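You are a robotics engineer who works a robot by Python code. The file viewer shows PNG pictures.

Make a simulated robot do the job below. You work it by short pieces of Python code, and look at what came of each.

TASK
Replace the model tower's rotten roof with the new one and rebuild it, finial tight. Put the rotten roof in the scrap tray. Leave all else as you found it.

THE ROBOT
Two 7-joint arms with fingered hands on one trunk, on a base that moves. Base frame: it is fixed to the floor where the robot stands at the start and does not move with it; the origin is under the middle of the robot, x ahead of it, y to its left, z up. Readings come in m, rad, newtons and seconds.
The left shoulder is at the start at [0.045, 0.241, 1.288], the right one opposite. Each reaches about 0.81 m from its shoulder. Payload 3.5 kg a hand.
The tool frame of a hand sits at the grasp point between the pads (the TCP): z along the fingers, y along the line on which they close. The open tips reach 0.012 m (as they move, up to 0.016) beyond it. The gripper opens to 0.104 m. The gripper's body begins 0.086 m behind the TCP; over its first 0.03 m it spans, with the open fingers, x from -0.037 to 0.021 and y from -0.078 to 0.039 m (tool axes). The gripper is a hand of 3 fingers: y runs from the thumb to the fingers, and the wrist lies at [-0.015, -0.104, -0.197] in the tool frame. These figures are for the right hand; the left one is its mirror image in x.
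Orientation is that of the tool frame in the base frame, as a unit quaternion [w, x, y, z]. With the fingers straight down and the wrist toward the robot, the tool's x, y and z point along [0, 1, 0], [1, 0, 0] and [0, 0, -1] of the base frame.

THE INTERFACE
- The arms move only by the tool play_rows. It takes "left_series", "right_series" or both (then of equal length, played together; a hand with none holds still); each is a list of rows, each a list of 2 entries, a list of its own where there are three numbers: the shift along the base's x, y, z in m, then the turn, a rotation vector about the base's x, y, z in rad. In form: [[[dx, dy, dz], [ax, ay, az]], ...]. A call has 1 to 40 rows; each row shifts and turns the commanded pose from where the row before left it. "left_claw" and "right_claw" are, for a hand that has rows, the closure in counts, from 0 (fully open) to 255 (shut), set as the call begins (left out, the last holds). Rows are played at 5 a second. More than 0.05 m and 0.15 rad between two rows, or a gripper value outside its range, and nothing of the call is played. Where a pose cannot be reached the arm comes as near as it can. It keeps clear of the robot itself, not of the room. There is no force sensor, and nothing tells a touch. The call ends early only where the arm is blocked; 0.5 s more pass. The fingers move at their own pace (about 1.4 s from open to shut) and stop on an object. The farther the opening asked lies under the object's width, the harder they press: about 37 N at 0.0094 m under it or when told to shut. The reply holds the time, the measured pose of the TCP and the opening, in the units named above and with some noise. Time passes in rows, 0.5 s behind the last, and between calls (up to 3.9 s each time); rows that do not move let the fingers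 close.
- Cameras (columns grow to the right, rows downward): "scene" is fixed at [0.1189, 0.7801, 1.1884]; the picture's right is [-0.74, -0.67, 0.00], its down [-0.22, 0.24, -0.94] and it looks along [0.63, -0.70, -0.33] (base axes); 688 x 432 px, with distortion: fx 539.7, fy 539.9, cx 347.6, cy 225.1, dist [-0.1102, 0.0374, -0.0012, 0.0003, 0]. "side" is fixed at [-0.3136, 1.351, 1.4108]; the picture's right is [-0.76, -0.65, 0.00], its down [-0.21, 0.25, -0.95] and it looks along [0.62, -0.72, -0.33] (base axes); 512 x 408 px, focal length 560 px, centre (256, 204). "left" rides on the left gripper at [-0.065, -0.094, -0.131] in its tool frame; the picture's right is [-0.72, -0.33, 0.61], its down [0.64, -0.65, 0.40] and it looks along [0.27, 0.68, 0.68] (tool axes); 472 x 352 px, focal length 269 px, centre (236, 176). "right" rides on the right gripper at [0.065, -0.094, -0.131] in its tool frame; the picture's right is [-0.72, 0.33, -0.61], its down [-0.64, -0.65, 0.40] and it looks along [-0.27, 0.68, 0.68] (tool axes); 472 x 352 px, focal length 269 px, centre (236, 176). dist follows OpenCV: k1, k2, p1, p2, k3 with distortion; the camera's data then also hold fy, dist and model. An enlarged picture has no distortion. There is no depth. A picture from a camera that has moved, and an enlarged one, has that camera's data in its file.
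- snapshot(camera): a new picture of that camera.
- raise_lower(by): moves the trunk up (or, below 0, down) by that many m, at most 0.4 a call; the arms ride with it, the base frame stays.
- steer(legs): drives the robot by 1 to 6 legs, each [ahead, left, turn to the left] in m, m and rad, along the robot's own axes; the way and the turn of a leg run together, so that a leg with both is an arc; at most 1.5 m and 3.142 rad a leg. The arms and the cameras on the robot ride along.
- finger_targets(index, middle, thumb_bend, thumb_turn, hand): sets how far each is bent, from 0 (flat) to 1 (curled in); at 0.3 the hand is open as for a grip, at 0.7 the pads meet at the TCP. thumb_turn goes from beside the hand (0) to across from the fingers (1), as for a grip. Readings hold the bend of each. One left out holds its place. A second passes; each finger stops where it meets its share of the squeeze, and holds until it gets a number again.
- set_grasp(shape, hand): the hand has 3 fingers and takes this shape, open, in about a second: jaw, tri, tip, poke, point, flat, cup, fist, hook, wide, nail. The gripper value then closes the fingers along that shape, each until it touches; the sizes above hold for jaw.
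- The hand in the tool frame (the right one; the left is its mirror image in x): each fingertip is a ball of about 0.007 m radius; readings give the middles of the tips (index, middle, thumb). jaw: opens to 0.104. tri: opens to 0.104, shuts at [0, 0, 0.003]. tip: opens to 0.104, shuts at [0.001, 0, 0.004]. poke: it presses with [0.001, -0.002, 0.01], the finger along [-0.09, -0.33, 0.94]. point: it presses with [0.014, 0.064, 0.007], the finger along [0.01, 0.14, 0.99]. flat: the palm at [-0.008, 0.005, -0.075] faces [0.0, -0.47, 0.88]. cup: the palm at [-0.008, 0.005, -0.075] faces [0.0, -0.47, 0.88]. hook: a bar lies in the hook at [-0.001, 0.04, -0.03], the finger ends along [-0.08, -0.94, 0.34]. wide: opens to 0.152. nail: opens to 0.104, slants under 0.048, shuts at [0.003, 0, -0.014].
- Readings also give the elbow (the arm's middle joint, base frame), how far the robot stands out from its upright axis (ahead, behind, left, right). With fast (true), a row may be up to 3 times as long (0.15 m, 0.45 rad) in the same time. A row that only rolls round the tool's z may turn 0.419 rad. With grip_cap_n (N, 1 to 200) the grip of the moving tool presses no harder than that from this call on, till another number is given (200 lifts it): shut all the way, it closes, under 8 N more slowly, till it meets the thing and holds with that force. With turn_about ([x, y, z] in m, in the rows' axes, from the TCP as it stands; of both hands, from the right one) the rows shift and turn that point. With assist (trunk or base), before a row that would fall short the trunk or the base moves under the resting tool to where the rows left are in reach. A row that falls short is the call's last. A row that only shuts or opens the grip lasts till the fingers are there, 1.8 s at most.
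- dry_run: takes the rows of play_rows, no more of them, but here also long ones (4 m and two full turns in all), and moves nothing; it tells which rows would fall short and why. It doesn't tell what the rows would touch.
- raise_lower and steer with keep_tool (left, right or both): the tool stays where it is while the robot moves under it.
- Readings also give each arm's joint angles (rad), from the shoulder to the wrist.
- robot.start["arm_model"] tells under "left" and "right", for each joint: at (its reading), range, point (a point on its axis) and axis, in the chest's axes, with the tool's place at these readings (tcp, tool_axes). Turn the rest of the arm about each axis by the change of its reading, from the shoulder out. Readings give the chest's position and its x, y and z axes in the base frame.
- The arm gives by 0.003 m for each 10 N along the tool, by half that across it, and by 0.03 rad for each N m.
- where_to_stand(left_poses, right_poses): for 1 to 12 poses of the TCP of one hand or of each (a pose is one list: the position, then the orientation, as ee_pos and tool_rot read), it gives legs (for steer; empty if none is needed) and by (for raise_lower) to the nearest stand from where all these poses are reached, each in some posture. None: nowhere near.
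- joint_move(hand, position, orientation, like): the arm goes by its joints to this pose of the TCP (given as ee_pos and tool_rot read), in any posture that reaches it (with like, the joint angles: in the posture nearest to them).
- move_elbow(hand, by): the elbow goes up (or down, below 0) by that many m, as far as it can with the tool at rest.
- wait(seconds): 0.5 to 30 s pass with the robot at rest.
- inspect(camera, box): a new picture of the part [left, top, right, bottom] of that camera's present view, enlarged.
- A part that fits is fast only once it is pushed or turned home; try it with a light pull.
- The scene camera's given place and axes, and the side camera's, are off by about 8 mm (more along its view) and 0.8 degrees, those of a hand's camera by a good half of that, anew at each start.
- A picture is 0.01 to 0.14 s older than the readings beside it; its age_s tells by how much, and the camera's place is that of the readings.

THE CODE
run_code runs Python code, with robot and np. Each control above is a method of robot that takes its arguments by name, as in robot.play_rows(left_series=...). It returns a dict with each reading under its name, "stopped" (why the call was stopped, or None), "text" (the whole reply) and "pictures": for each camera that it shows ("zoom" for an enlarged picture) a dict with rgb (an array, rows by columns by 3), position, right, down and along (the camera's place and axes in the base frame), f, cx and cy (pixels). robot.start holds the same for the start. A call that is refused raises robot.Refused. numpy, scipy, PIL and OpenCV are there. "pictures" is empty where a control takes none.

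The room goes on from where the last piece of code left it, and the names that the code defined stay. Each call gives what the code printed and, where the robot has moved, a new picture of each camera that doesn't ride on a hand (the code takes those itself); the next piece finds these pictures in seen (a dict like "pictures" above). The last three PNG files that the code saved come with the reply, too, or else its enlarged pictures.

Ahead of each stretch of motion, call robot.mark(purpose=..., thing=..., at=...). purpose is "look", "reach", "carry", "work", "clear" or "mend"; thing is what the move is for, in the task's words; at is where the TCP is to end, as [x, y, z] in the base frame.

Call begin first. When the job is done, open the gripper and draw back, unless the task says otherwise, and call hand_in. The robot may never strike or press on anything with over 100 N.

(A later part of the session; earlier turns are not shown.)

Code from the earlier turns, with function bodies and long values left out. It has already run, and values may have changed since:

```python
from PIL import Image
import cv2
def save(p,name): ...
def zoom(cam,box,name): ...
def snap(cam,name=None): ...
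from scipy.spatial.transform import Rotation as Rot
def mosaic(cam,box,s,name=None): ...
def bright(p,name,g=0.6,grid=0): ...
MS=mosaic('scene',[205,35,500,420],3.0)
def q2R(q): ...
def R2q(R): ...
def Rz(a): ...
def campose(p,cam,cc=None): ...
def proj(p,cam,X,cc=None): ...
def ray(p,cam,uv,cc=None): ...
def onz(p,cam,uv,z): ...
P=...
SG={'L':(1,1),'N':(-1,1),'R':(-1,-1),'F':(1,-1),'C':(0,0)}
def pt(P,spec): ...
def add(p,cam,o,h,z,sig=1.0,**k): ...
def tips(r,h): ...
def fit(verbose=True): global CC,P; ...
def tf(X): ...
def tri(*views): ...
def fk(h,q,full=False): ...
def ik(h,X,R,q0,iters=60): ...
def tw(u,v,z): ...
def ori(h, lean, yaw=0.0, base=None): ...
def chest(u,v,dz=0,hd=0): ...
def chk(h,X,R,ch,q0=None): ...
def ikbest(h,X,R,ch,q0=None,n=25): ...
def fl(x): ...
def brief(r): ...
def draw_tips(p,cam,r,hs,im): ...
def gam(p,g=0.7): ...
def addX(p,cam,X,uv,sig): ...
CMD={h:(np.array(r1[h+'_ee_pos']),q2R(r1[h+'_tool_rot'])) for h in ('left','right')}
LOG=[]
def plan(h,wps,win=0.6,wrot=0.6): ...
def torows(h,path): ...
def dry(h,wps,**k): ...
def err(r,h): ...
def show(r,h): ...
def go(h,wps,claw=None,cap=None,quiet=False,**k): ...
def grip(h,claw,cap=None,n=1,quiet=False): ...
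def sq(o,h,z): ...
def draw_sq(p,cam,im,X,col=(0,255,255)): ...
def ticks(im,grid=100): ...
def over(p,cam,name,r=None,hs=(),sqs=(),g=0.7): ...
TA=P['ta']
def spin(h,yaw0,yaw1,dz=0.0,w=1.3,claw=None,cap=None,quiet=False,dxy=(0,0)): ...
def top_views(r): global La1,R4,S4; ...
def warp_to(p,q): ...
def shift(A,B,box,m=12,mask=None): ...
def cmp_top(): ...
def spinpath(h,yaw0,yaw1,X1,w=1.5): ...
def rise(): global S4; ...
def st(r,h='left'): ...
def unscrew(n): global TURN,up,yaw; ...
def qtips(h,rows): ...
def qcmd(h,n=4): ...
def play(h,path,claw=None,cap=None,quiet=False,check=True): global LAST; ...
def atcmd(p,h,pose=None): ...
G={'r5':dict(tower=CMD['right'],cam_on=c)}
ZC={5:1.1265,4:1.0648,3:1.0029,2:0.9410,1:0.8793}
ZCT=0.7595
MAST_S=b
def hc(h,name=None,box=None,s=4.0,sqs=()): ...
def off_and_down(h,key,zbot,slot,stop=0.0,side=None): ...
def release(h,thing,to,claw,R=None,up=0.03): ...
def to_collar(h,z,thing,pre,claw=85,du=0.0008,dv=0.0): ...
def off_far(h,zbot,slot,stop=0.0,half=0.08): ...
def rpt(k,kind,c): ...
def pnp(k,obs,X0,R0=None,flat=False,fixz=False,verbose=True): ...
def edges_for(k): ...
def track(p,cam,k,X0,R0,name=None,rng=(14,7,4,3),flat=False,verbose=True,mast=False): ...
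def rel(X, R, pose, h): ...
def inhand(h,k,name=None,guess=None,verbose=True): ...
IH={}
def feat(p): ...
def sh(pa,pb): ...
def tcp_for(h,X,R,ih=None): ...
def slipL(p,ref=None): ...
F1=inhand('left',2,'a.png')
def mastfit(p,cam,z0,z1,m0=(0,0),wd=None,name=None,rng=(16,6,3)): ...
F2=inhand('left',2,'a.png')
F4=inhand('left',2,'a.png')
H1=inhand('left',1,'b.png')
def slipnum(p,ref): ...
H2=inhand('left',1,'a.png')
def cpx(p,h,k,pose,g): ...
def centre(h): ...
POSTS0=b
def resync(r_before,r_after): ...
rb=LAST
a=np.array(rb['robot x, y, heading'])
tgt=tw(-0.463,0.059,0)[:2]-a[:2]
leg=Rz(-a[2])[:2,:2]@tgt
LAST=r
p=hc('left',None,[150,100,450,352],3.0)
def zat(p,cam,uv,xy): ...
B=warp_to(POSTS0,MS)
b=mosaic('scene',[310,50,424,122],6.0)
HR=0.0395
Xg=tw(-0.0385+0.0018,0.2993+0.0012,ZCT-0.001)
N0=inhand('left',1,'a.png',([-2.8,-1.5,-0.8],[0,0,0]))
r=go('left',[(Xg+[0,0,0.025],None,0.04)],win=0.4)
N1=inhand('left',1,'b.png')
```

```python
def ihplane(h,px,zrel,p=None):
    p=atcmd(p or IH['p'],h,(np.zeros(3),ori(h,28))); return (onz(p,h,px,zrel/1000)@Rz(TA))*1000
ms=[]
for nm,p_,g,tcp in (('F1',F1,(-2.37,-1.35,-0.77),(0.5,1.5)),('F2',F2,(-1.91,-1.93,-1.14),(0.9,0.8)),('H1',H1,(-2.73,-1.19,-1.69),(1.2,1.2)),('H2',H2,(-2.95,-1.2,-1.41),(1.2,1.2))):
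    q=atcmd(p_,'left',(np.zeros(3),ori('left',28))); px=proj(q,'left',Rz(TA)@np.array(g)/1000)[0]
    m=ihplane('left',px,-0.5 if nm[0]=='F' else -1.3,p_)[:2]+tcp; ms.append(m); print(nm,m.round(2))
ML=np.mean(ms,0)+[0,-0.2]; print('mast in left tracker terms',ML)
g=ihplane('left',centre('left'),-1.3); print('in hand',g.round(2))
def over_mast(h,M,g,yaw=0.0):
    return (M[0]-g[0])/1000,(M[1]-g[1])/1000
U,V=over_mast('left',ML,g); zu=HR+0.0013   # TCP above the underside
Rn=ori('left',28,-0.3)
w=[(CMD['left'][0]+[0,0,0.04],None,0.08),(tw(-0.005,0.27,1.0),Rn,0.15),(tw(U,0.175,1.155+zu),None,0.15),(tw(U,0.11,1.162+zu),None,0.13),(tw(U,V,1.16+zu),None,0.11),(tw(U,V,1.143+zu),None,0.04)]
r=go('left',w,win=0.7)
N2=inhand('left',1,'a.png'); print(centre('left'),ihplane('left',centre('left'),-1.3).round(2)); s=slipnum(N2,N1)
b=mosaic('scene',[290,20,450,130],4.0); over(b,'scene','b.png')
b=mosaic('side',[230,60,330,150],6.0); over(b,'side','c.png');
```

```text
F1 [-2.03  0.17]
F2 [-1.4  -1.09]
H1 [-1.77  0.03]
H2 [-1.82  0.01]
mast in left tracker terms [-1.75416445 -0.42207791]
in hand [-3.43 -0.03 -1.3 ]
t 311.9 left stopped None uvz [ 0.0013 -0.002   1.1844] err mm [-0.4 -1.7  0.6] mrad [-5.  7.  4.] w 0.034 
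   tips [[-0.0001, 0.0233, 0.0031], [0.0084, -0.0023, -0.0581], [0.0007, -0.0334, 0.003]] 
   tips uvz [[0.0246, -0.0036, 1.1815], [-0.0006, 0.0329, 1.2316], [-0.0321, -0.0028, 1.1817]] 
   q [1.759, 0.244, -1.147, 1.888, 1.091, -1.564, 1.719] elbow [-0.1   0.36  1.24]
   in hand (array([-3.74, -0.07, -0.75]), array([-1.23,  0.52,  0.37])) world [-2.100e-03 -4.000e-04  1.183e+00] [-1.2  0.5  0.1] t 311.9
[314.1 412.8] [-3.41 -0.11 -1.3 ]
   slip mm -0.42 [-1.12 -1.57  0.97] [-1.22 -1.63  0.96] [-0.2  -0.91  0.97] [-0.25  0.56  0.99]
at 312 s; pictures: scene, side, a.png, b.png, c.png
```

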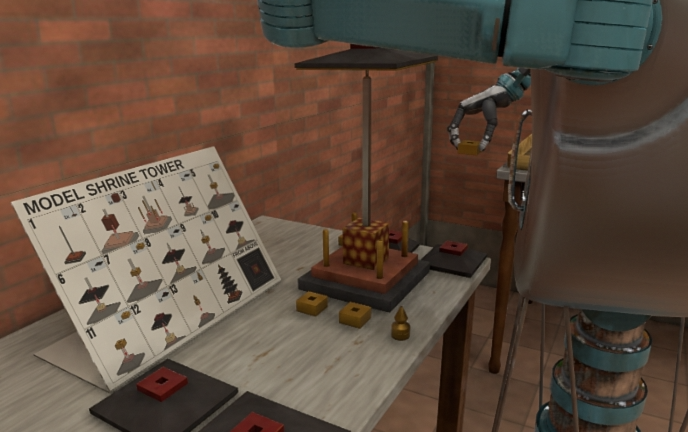

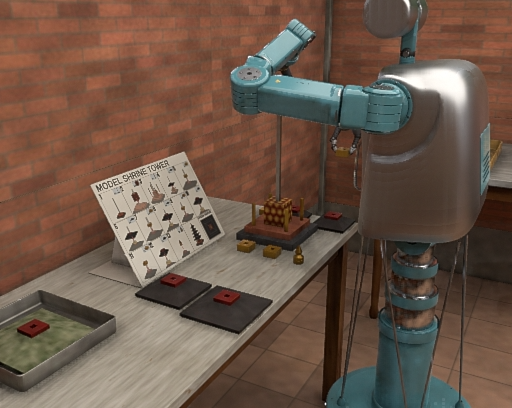

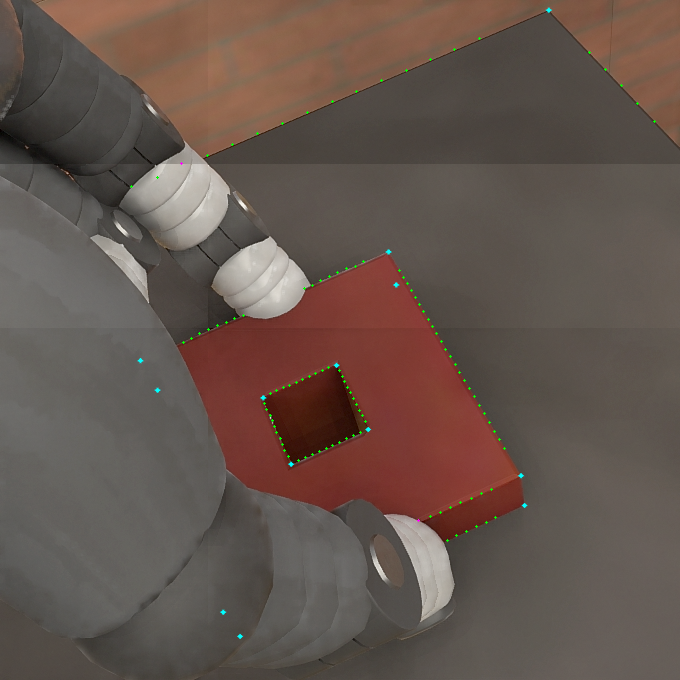

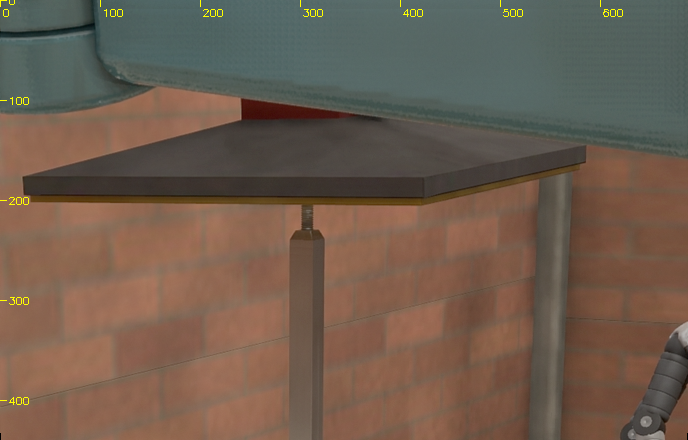

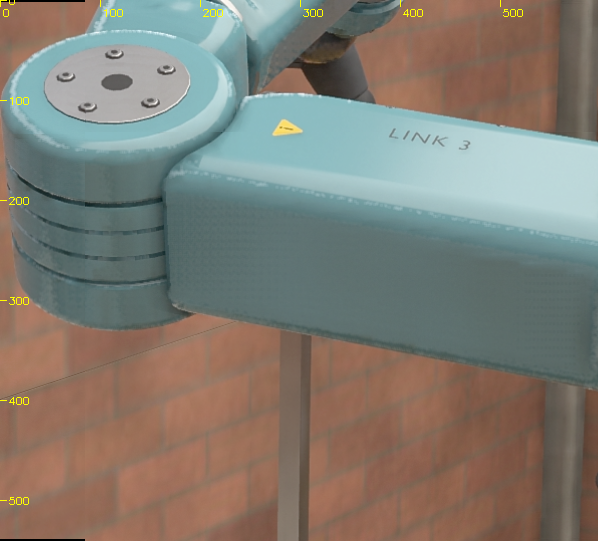

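```python
b=mosaic('scene',[290,20,450,130],4.0)
X,R=pnp(1,[(b,'scene',dict(eL=(23,176.5),eN=(424,177),eR=(586,145),fL=(23,195),fN=(424,197),fR=(586,162),bL=(241,120)))],tw(0,0,1.183))
print('underside centre px',proj(b,'scene',X+R@[0,0,-HR]),'mast px',proj(b,'scene',tw(0,0,1.137)),proj(b,'scene',tw(0,0,1.125)))
print(np.round(tf(X+R@[0,0,-HR]),4))
Image.fromarray(gam(b)[150:290,230:390]).resize((960,840),Image.BICUBIC).save('a.png')
```

```text
uvz [-0.0038  0.0029  1.1816] rot deg (u,v,z) [-1.58  0.98  0.42] rms 0.3
underside centre px [[314.90585346 184.8049809 ]] mast px [[307.92749376 196.17403716]] [[307.79399537 223.52525487]]
[-0.0044  0.0018  1.1421]
at 312 s; pictures: a.png
```

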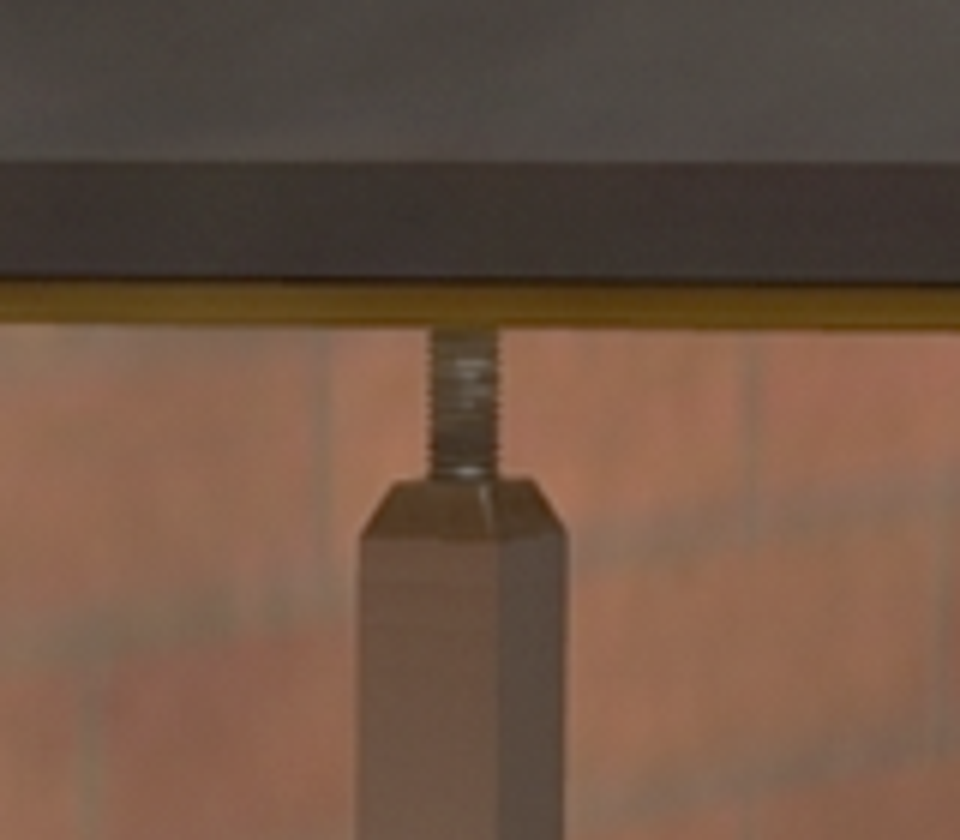

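```python
def nudge(h,d,rot=(0,0,0)):
    return CMD[h][0]+Rz(TA)@np.array(d)/1000, Rot.from_rotvec(Rz(TA)@np.radians(rot)).as_matrix()@CMD[h][1]
X,R=nudge('left',(1.8,0.9,-3),(1.0,-0.8,-0.2))
r=go('left',[(X,R,0.015,0.1),(X-[0,0,0.012],None,0.025)],win=0.3)
def side_check(k,zc,name='b.png',guess=(0,0),box=None):
    b=mosaic('scene',box or [290,20,450,130],4.0); X,R=track(b,'scene',k,tw(guess[0],guess[1],zc),Rz(TA),name,rng=(9,5,3),verbose=False)
    d=proj(b,'scene',[X,X+R@[0,0,-HR if k else -0.022]])[:,0]-proj(b,'scene',[tw(0,0,tf(X)[2]),tw(0,0,tf(X)[2]-HR)])[:,0]+0.5
    t,Rc=campose(b,'scene'); mm=((X-t)@Rc)[2]/b['f']*1000
    print('   side: top/underside right of mast mm',np.round(d*mm,1),'z',round(X[2],4),'rot',np.round(np.degrees(Rot.from_matrix(Rz(-TA)@R).as_rotvec()),1)); return X,R
side_check(1,1.167)
N3=inhand('left',1,'a.png'); print(centre('left'))
```

```text
t 313.3 left stopped None uvz [4.0000e-03 9.0000e-04 1.1688e+00] err mm [ 0.5  0.4 -0. ] mrad [-4. 13. -1.] w 0.034 
   tips [[-0.0001, 0.0233, 0.0031], [0.0084, -0.0023, -0.0581], [0.0007, -0.0334, 0.003]] 
   tips uvz [[0.0273, -0.0008, 1.1661], [0.002, 0.035, 1.2166], [-0.0294, 0.0005, 1.1658]] 
   q [1.737, 0.253, -1.169, 1.908, 1.061, -1.552, 1.712] elbow [-0.1   0.36  1.23]
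   side: top/underside right of mast mm [-3.4 -4. ] z 1.1651 rot [ 1.9 -0.2 13. ]
   in hand (array([-3.68, -0.1 , -0.87]), array([-1.28,  0.48,  0.33])) world [-2.0000e-04  5.0000e-04  1.1679e+00] [-0.3 -0.3 -0.2] t 313.3
[314.2 412.8]
at 313 s; pictures: scene, side, b.png, a.png
```

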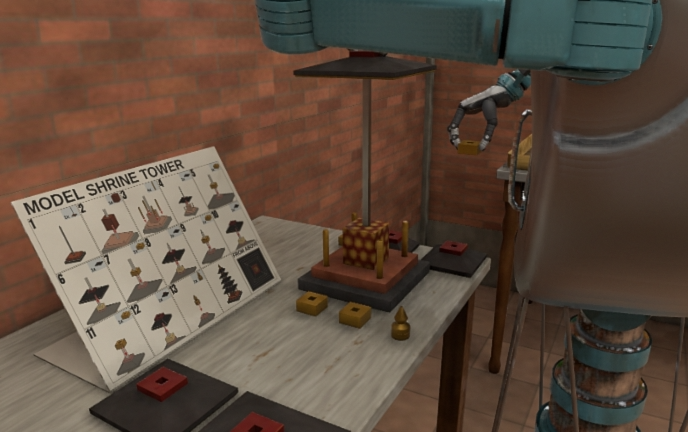

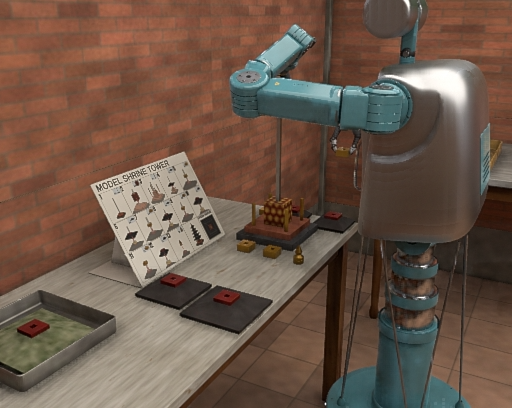

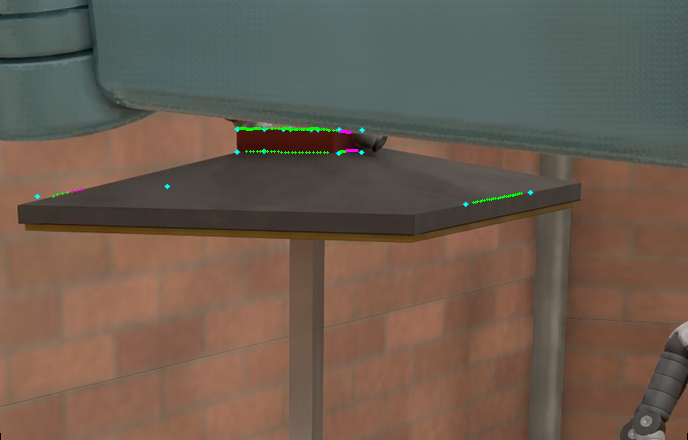

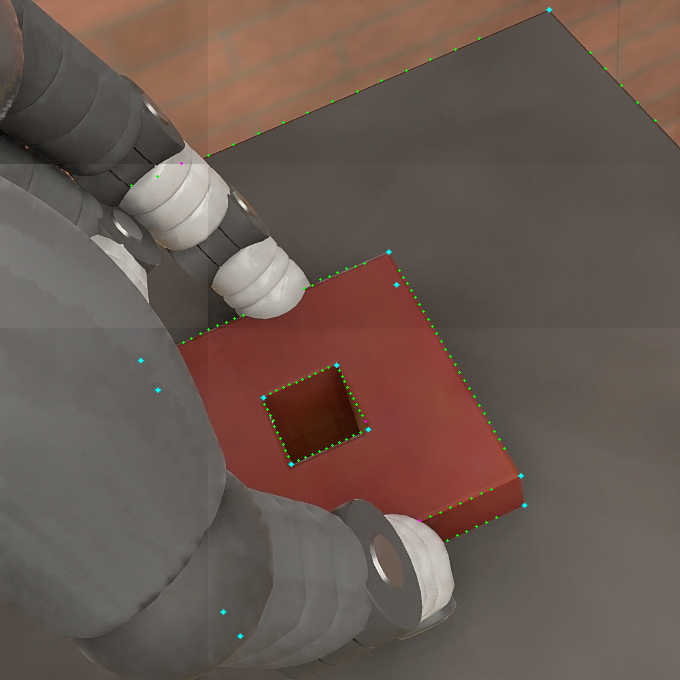

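```python
X,R=nudge('left',(0.5,0.1,-22))
r=go('left',[(X,R,0.025)],win=0.4)
N4=inhand('left',1,'a.png'); print(centre('left')); s=slipnum(N4,N3)
b=mosaic('scene',[290,20,450,130],4.0); over(b,'scene','b.png');
```

```text
t 315.4 left stopped None uvz [ 3.3000e-03 -2.0000e-04  1.1468e+00] err mm [-0.6 -0.8 -0. ] mrad [-4. 13. -1.] w 0.034 
   tips [[-0.0001, 0.0233, 0.0031], [0.0084, -0.0023, -0.0581], [0.0007, -0.0334, 0.003]] 
   tips uvz [[0.0266, -0.002, 1.1441], [0.0013, 0.0338, 1.1946], [-0.0301, -0.0007, 1.1438]] 
   q [1.693, 0.262, -1.199, 1.934, 1.012, -1.531, 1.728] elbow [-0.1   0.37  1.22]
   in hand (array([-3.7 , -0.09, -0.83]), array([-1.37,  0.5 ,  0.35])) world [3.0000e-04 6.0000e-04 1.1459e+00] [-0.4 -0.3 -0.2] t 315.4
[314.1 412.8]
   slip mm -0.01 [-0.02  0.02  1.  ] [ 0.  -0.1  1. ] [ 0.   -0.01  1.  ] [ 0.02 -0.    1.  ]
at 315 s; pictures: scene, side, a.png, b.png
```

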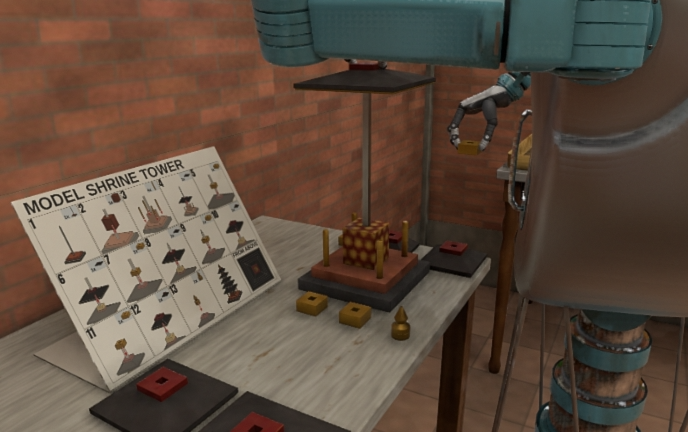

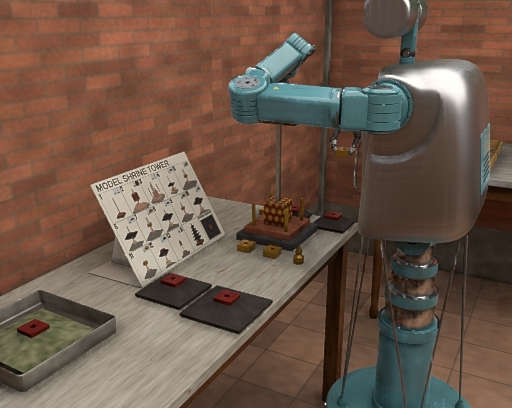

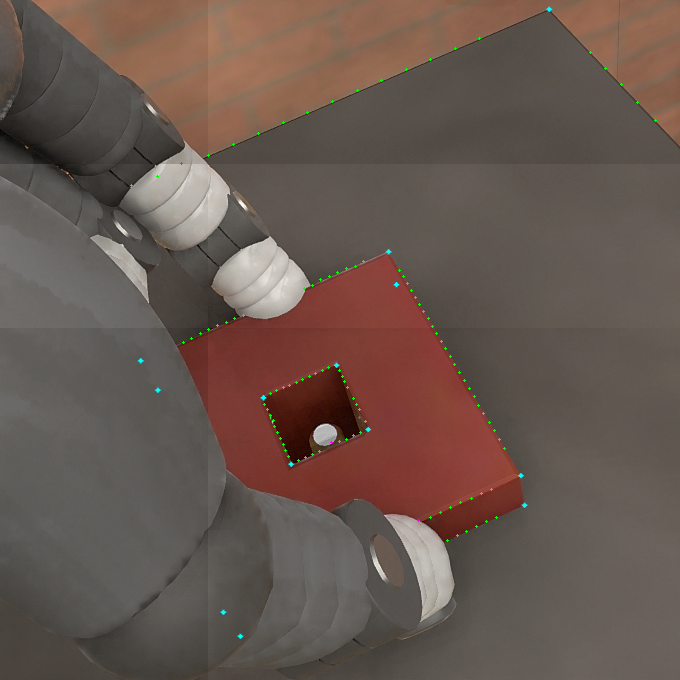

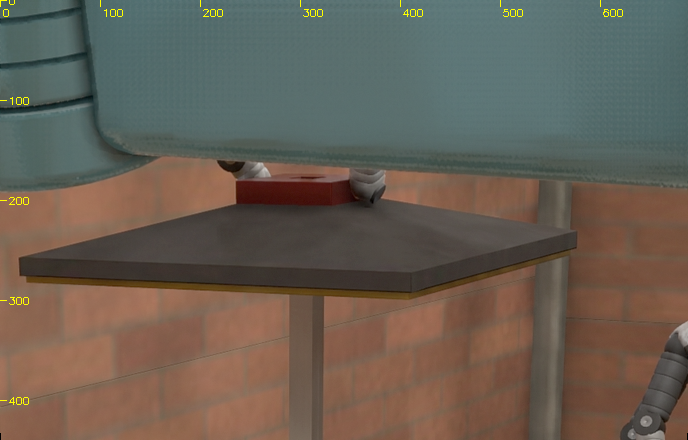

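```python
print('stud',np.round(tf(onz(N4,'left',(325,434),1.137))*1000,2))
X0=tf(CMD['left'][0]); print(X0)
r=go('left',[(tw(X0[0],X0[1],0.895),None,0.055),(tw(X0[0],X0[1],0.8798),None,0.025)],win=0.6)
N5=inhand('left',1,'a.png'); print(centre('left')); s=slipnum(N5,N4); print(mastfit(N5,'left',0.885,0.98,m0=(0.001,0),wd=0.006))
b=mosaic('scene',[290,170,440,320],4.0); over(b,'scene','b.png',None,[],[('t','h1','ze1')]);
```

```text
stud [1.230e+00 7.000e-02 1.137e+03]
[3.97528848e-03 6.07038677e-04 1.14680000e+00]
t 321.3 left stopped None uvz [3.100e-03 1.000e-04 8.804e-01] err mm [-0.9 -0.5  0.6] mrad [-6. 11. -1.] w 0.0348 
   tips [[-0.0027, 0.0229, 0.0051], [0.0084, -0.0023, -0.0581], [-0.0029, -0.032, 0.0027]] 
   tips uvz [[0.026, -0.0048, 0.8772], [0.001, 0.0343, 0.9282], [-0.0289, -0.0034, 0.8793]] 
   q [1.213, 0.323, -1.587, 1.855, 0.382, -1.143, 1.857] elbow [-0.14  0.38  1.07]
   in hand (array([-3.59, -2.19,  0.42]), array([-0.61,  0.91,  0.4 ])) world [ 4.000e-04 -1.600e-03  8.801e-01] [ 0.4  0.1 -0.1] t 321.3
[324.7 403.2]
   slip mm -0.8 [10.38 -8.49  0.99] [ 12.01 -10.22   0.97] [ 11.14 -12.13   0.97] [-0.01 -1.15  0.85]
(array([ 0.87, -1.13,  6.  ]), 41, 61)
at 321 s; pictures: scene, side, a.png, b.png
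```

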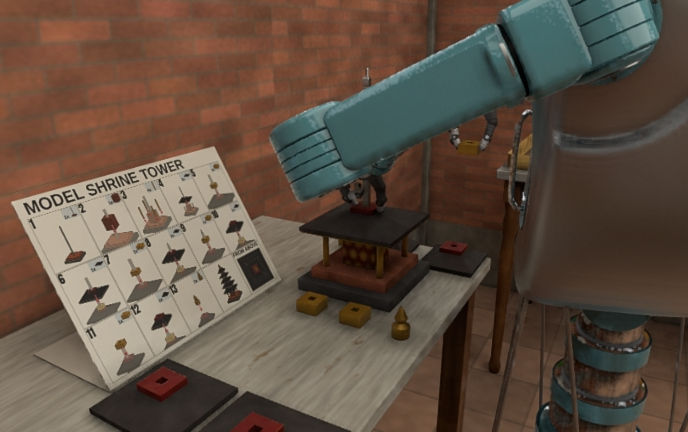

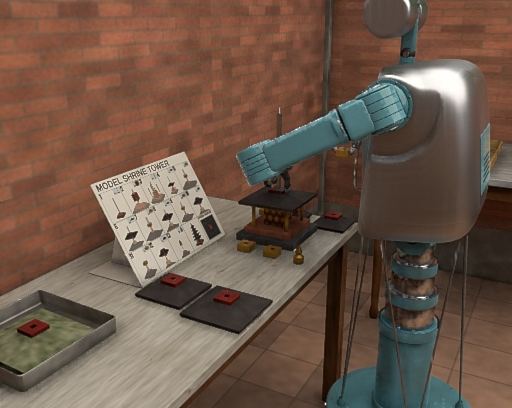

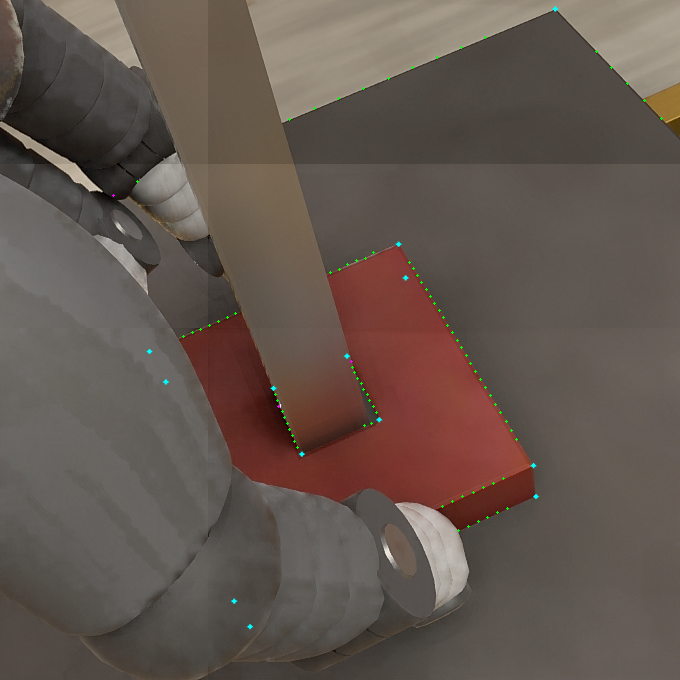

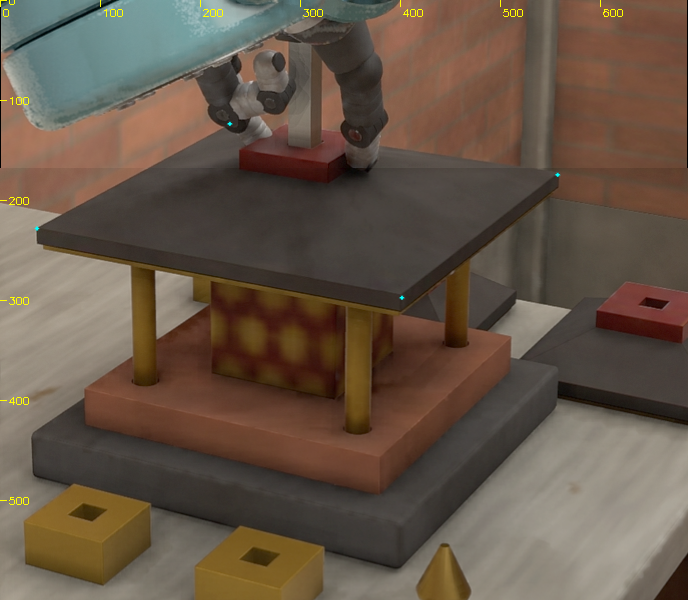

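```python
X2=tf(G['r2']['X']); print(X2,np.degrees(Rot.from_matrix(Rz(-TA)@G['r2']['R']).as_rotvec()))
robot.mark(purpose='clear',thing='new roof',at=fl(tw(X2[0]+0.004,X2[1]+0.001,0.80)))
X0=tf(CMD['left'][0])
r=play('left',[CMD['left']]+plan('left',[(tw(X0[0],X0[1]+0.012,X0[2]+0.022),None,0.07),(tw(0.0,0.09,0.925),ori('left',28),0.16),(tw(-0.04,0.30,0.90),None,0.22),(tw(X2[0]+0.004,X2[1]-0.02,0.82),None,0.22),(tw(X2[0]+0.004,X2[1]+0.001,0.80),None,0.12)],win=0.5),claw=85)
p=hc('left',None,[150,100,450,352],3.0); XN,RN=track(p,'left',2,G['r2']['X'],G['r2']['R'],'b.png',flat=True)
# spacer 1 in the right hand
p=inhand('right',0,'a.png',([-2,1.8,4.5],[0,0,-1])); g=ihplane('right',centre('right'),4.4); print(centre('right'),g.round(2))
q=G['s1']['cam_on']; Xs,Rs=track(q,'right',0,tw(-0.0007,0.0023,0.9),Rz(TA),None,verbose=False); g0=ihplane('right',proj(q,'right',Xs)[0],4.4,q); print('on the mast before',g0.round(2),tf(G['s1']['tower'][0]))
print('right errors before/after the drive'); 
for h,c_,rr in LOG:
    if h=='right' and rr['time']>200: print(rr['time'],np.round((np.array(rr['right_ee_pos'])-c_[0])@Rz(TA)*1000,1))
print([np.round((np.array(rr['right_ee_pos'])-CMD['right'][0])@Rz(TA)*1000,1).tolist() for h,c_,rr in LOG if rr['time']>300])
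```

```text
[-0.10564187  0.49611286  0.76045609] [ 0.25316648 -0.05090364 -0.80281658]
t 327.5 left stopped None uvz [-0.1009  0.4989  0.7994] err mm [ 0.8  1.8 -0.6] mrad [-6.  8. -3.] w 0.0712 
   tips [[-0.0002, 0.0426, 0.0039], [0.0095, -0.0044, -0.0479], [-0.0003, -0.043, 0.0025]] 
   tips uvz [[-0.0583, 0.4967, 0.7957], [-0.1048, 0.53, 0.8371], [-0.1439, 0.4976, 0.7977]] 
   q [-0.559, 1.143, 0.204, 1.71, 1.881, -0.548, -0.326] elbow [-0.45  0.59  1.1 ]
  uvz [-0.1055  0.496   0.7616] rot [ 0.42 -0.39 -0.57] inl 136 / 140
   in hand (array([-2.63,  1.46,  5.22]), array([-0.66,  0.92, -0.48])) world [-0.1305 -0.2341  0.975 ] [-0.7  0.9  0.3] t 327.5
[312.  379.4] [-2.09  1.48  4.4 ]
on the mast before [-2.05  1.78  4.4 ] [5.000e-04 5.000e-04 8.969e-01]
right errors before/after the drive
207.3 [-0.1 -0.7 -0.5]
210.1 [ 0.  -0.8 -0.5]
216.7 [1.  1.7 3.7]
219.8 [ 0.2  1.6 -1.1]
250.6 [ 0.9 -0.5  0.8]
253.0 [ 0.9 -0.6  0.9]
261.5 [-0.7 -0.9  0.8]
262.0 [ 0.1 -0.1  0.9]
[[-0.1, -0.7, 0.6], [-0.3, -0.9, 0.5], [0.0, -0.7, 0.6], [0.0, -0.8, 0.4], [0.0, -0.7, 0.5], [0.0, -0.8, 0.5], [-0.0, -0.5, 0.5], [-0.1, -0.7, 0.6]]
at 328 s; pictures: scene, side, b.png, a.png
```

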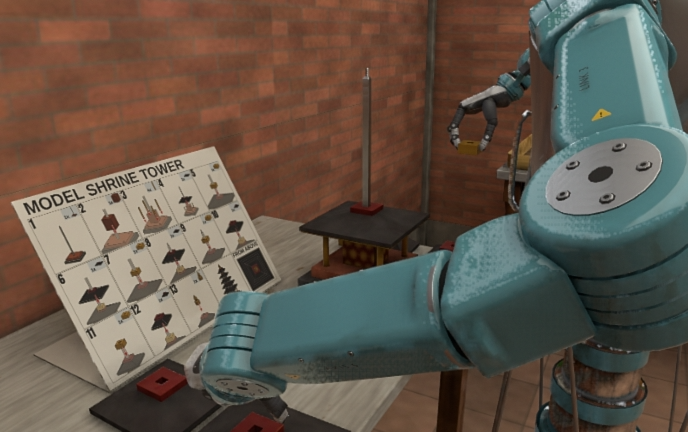

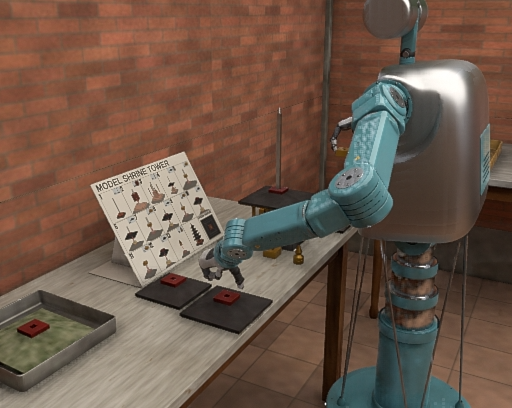

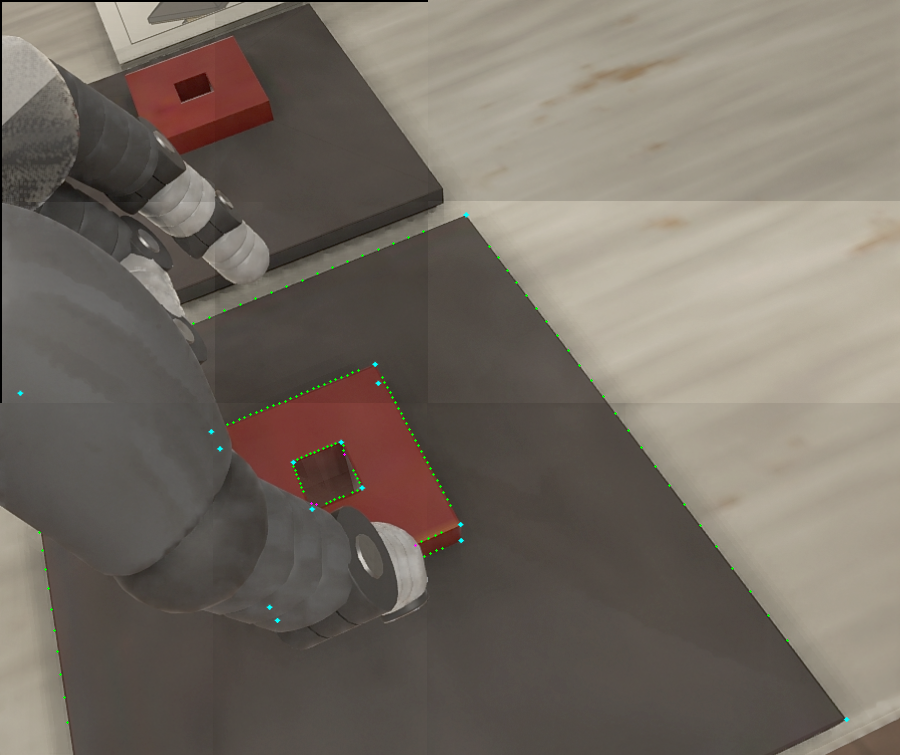

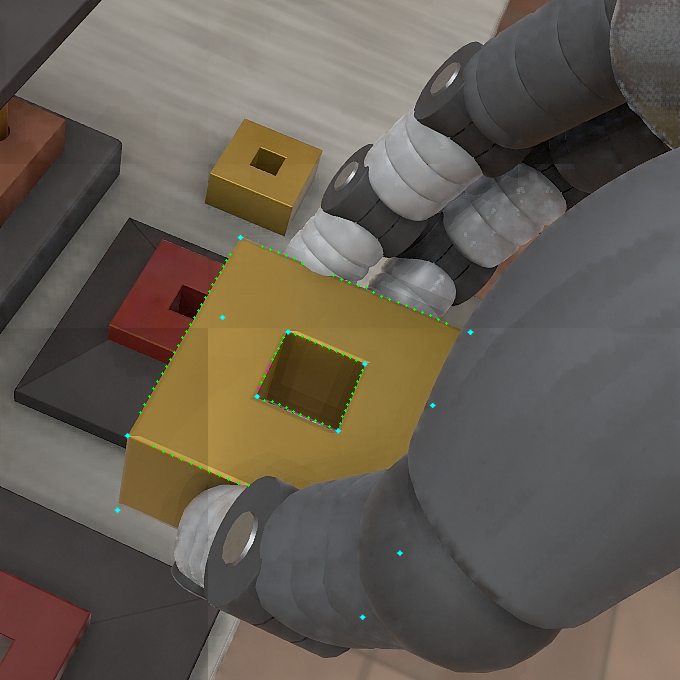

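```python
zu=0.0176; U,V=0.0009,0.0009
robot.mark(purpose='carry',thing='lowest spacer',at=fl(tw(U,V,ZC[1]+zu)))
r=go('right',[(tw(-0.07,-0.22,1.08),ori('right',28,0.5),0.2),(tw(-0.005,-0.09,1.16+zu),None,0.18),(tw(U,V,1.158+zu),None,0.12),(tw(U,V,1.141+zu),None,0.05)],win=0.6)
def sidepic(name='b.png',box=[310,35,424,107]):
    b=mosaic('scene',box,6.0); im=gam(b,0.6)
    x=proj(b,'scene',[tw(0,0,1.10),tw(0,0,1.19)]); cv2.line(im,(int(x[0,0]*16),int(x[0,1]*16)),(int(x[1,0]*16),int(x[1,1]*16)),(0,255,0),1,cv2.LINE_AA,4); ticks(im); Image.fromarray(im).save(name); return b
b=sidepic(); print(proj(b,'scene',[tw(SG[c][0]*.0209,SG[c][1]*.0209,1.141) for c in 'LNR']).round(1))
p=inhand('right',0,'a.png')
```

```text
t 331.3 right stopped None uvz [ 0.0025 -0.      1.1586] err mm [ 1.6 -0.9 -0. ] mrad [ 3.  3. -3.] w 0.0343 
   tips [[0.0062, 0.0229, 0.0041], [-0.0111, 0.0237, 0.0042], [0.0005, -0.0267, 0.0028]] 
   tips uvz [[0.0253, 0.0075, 1.1578], [0.0262, -0.0077, 1.1496], [-0.0242, 0.0016, 1.1564]] 
   q [1.353, 0.569, -0.705, 2.182, 1.08, -1.735, 1.421] elbow [-0.13 -0.31  1.14]
[[250.5 189.1]
 [375.7 192.2]
 [436.6 184.6]]
   in hand (array([-2.4 ,  1.47,  4.89]), array([-0.57,  0.65, -0.37])) world [-0.0015  0.0023  1.1635] [-0.6  0.6  0.1] t 331.3
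at 331 s; pictures: scene, side, b.png, a.png
```

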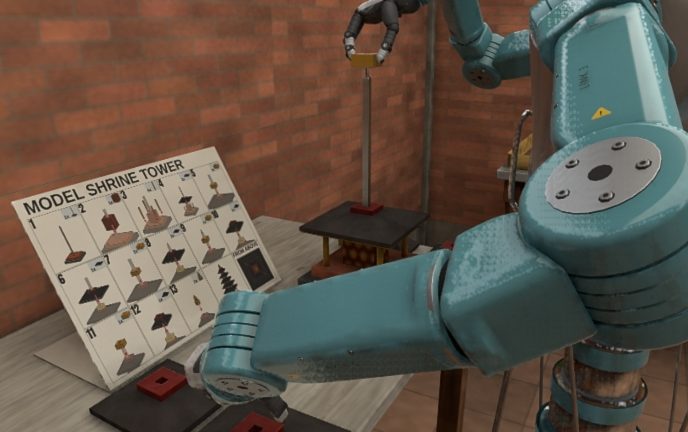

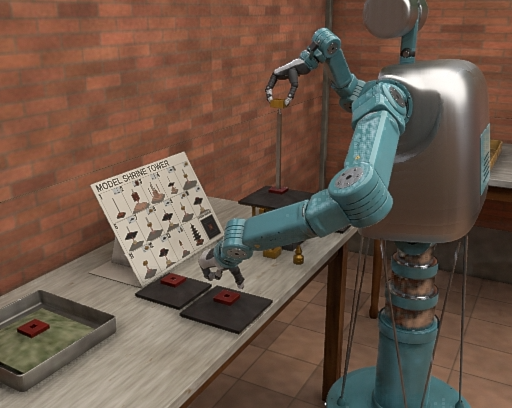

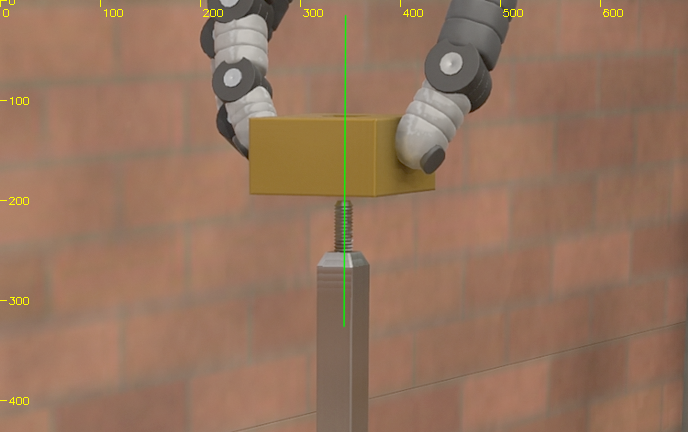

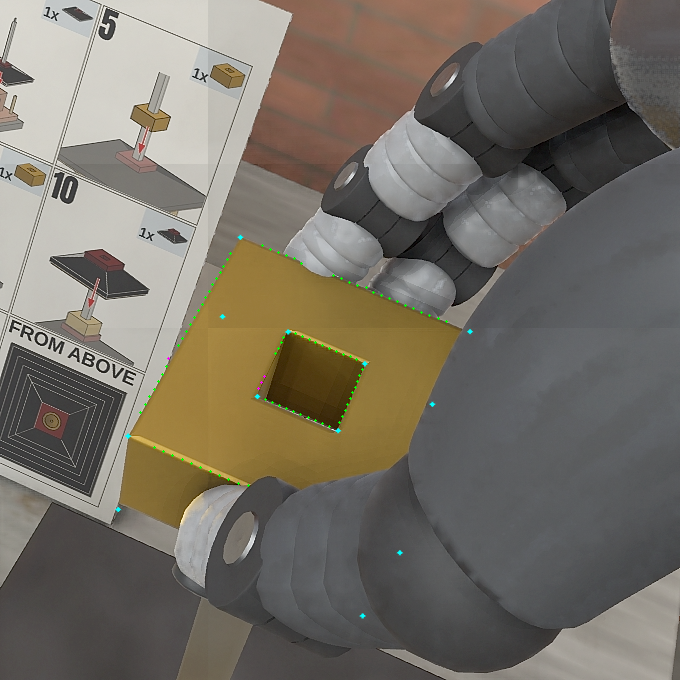

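```python
def thread_down(h,zu,zseat,press=0.0004,v=0.06):
    X0=tf(CMD[h][0])
    r=go(h,[(tw(X0[0],X0[1],1.126+zu),None,0.03)],win=0.3,quiet=True) if False else None
    r=go(h,[(tw(X0[0],X0[1],1.113+zu),None,0.03)],win=0.3,quiet=True); e=err(r,h)[0]*1000; print('past shoulder, err',e.round(1))
    if e[2]>2.6: raise RuntimeError('held up at the mast top')
    return X0
X0=thread_down('right',zu,ZC[1])
p=hc('right','a.png')
r=go('right',[(tw(X0[0],X0[1],ZC[1]+zu+0.012),None,0.065),(tw(X0[0],X0[1],ZC[1]+zu-0.0003),None,0.025)],win=0.5)
p=inhand('right',0,'c.png'); print(centre('right'),ihplane('right',centre('right'),4.4).round(2))
b=mosaic('scene',[310,160,424,232],6.0); over(b,'scene','b.png',r,['right'],[('t','h1','ze1')])
```

```text
past shoulder, err [-0.7 -0.2  1.8]
t 338.2 right stopped None uvz [-7.000e-04  1.300e-03  8.972e-01] err mm [-1.6  0.4  0.6] mrad [ 7. -3. -0.] w 0.0343 
   tips [[0.0062, 0.0229, 0.0041], [-0.0111, 0.0237, 0.0042], [0.0006, -0.0263, 0.0033]] 
   tips uvz [[0.0221, 0.0089, 0.8966], [0.0231, -0.0063, 0.8883], [-0.027, 0.0031, 0.8945]] 
   q [0.719, 0.705, -0.962, 2.142, 0.478, -1.145, 1.339] elbow [-0.24 -0.35  1.01]
   in hand (array([-2.49,  1.22,  5.42]), array([ 0.18,  0.45, -0.25])) world [-0.0016  0.0021  0.902 ] [0.2 0.5 0.3] t 338.2
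[314.  378.6] [-1.82  1.24  4.4 ]
at 338 s; pictures: scene, side, a.png, c.png, b.png
```

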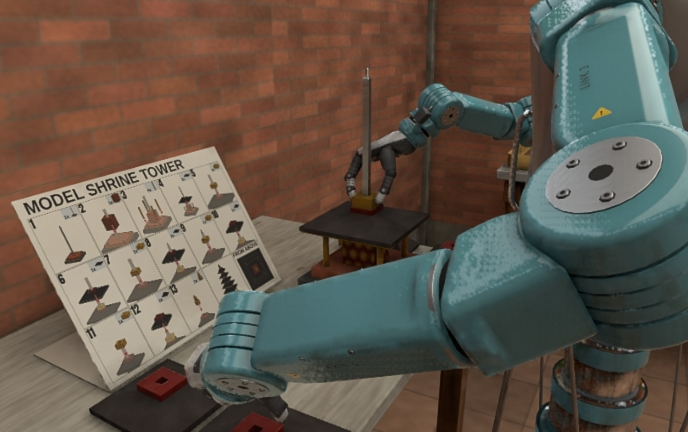

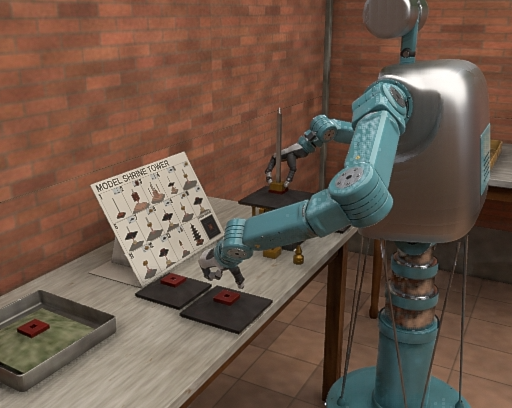

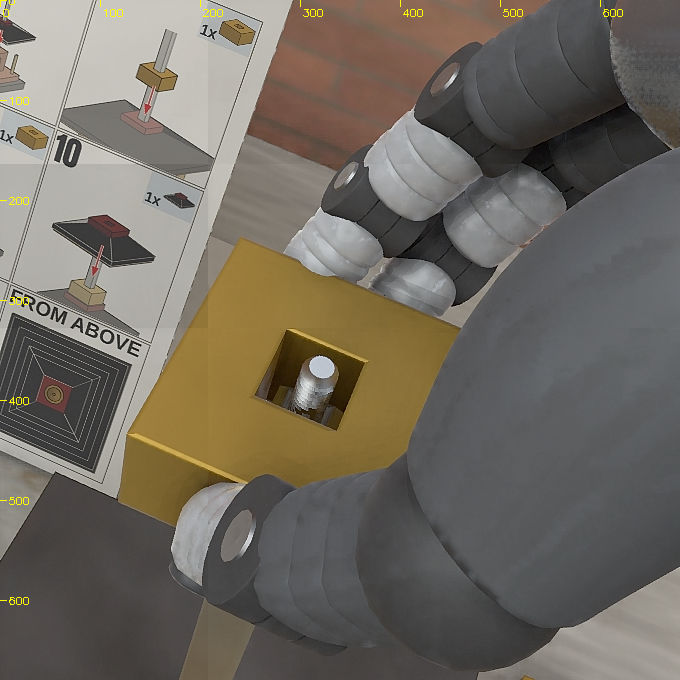

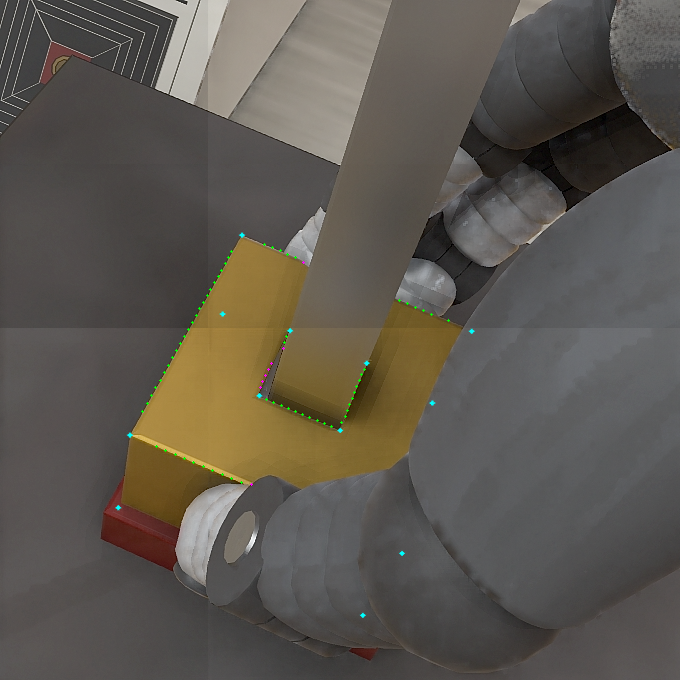

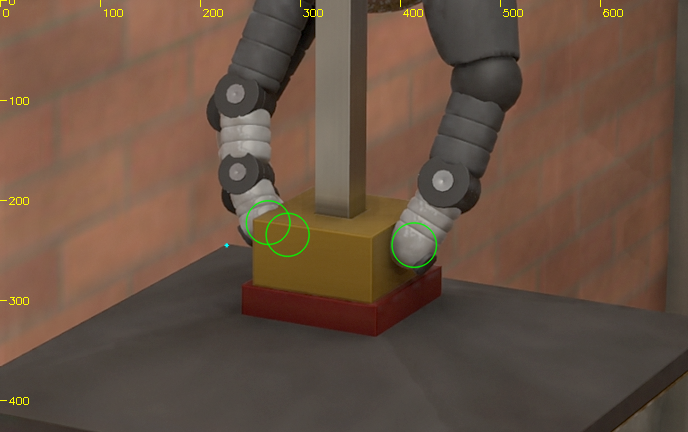

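```python
S2=tf(G['s2']['X']); X0=tf(CMD['right'][0])
robot.mark(purpose='clear',thing='lowest spacer',at=fl(tw(S2[0]+0.002,S2[1]-0.001,0.785)))
r=play('right',[CMD['right']]+plan('right',[(tw(X0[0],X0[1]-0.02,X0[2]+0.012),None,0.08),(tw(0.02,-0.10,0.92),ori('right',28),0.16),(tw(0.10,-0.168,0.86),None,0.18),(tw(S2[0]+0.002,S2[1]-0.001,0.785),None,0.14)],win=0.5),claw=108,quiet=True)
p=hc('right',None,[60,130,320,352],3.0); G['s2']['X'],G['s2']['R']=track(p,'right',0,G['s2']['X'],G['s2']['R'],None,flat=True)
X2=tf(XN); Xg=tw(X2[0]+0.0018,X2[1]+0.0018,ZCT-0.0015)
robot.mark(purpose='reach',thing='second roof',at=fl(Xg))
r=go('left',[(Xg+[0,0,0.015],ori('left',28,-0.4),0.1),(Xg,None,0.05)],win=0.4)
r=grip('left',255,cap=26,n=10)
N0=inhand('left',2,'a.png',([-3,-1.5,-0.3],[0,0,0])); print(centre('left'))
robot.mark(purpose='carry',thing='second roof',at=fl(tw(0.003,0.0,ZC[2])))
r=go('left',[(Xg+[0,0,0.025],None,0.04)],win=0.4)
N1=inhand('left',2,'b.png'); print(centre('left'),ihplane('left',centre('left'),-0.5).round(2)); s=slipnum(N1,N0); s=slipnum(N1,F4)
```

```text
uvz [ 0.1251 -0.1614  0.7426] rot [-0.   -0.    0.55] inl 93 / 95
t 343.7 left stopped None uvz [-0.1048  0.4976  0.7586] err mm [-1.1 -0.2  0.6] mrad [-5.  8. -3.] w 0.0712 
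   tips [[-0.0002, 0.0426, 0.0039], [0.0095, -0.0044, -0.0479], [-0.0003, -0.043, 0.0025]] 
   tips uvz [[-0.0623, 0.4951, 0.7549], [-0.1086, 0.5287, 0.7963], [-0.1478, 0.4966, 0.7569]] 
   q [-0.394, 1.04, 0.056, 1.583, 1.868, -0.581, -0.447] elbow [-0.44  0.57  1.06]
t 346.9 left stopped None uvz [-0.104   0.4959  0.7596] err mm [-0.3 -1.9  1.6] mrad [-6. 18. -0.] w 0.0393 
   tips [[-0.0046, 0.0255, 0.0038], [0.0095, -0.004, -0.0529], [-0.0007, -0.0326, 0.0024]] 
   tips uvz [[-0.0785, 0.4898, 0.758], [-0.107, 0.5294, 0.8017], [-0.1366, 0.4943, 0.7584]] 
   q [-0.394, 1.051, 0.054, 1.588, 1.864, -0.579, -0.428] elbow [-0.45  0.58  1.07]
   in hand (array([-2.74, -3.79,  2.2 ]), array([ 0.63, -0.85, -4.64])) world [-0.1064  0.494   0.7602] [ 0.6 -0.9 -5. ] t 346.9
[330.1 389.4]
t 348.4 left stopped None uvz [-0.1028  0.4982  0.7837] err mm [0.9 0.4 0.7] mrad [-3. 10. -1.] w 0.0362 
   tips [[0.0003, 0.0236, 0.0041], [0.0085, -0.0037, -0.0586], [-0.0007, -0.0326, 0.0024]] 
   tips uvz [[-0.0792, 0.4963, 0.7797], [-0.1057, 0.5333, 0.8314], [-0.1354, 0.4967, 0.7822]] 
   q [-0.489, 1.114, 0.126, 1.66, 1.894, -0.552, -0.387] elbow [-0.45  0.58  1.08]
   in hand (array([-3.41, -0.45,  1.02]), array([0.67, 1.96, 2.11])) world [-0.1071  0.4973  0.784 ] [0.7 2.  1.7] t 348.4
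[313.6 404.7] [-2.48 -0.53 -0.5 ]
   slip mm -0.21 [-22.    11.85   0.83] [-10.07  -6.04   0.96] [-0.1   0.98  0.98] [-7.59  6.24  0.75]
   slip mm 0.32 [-10.62   1.85   0.99] [-2.03 -5.54  0.99] [ 5.8  -3.92  0.98] [-3.49 -1.97  0.97]
at 348 s; pictures: scene, side, a.png, b.png
```

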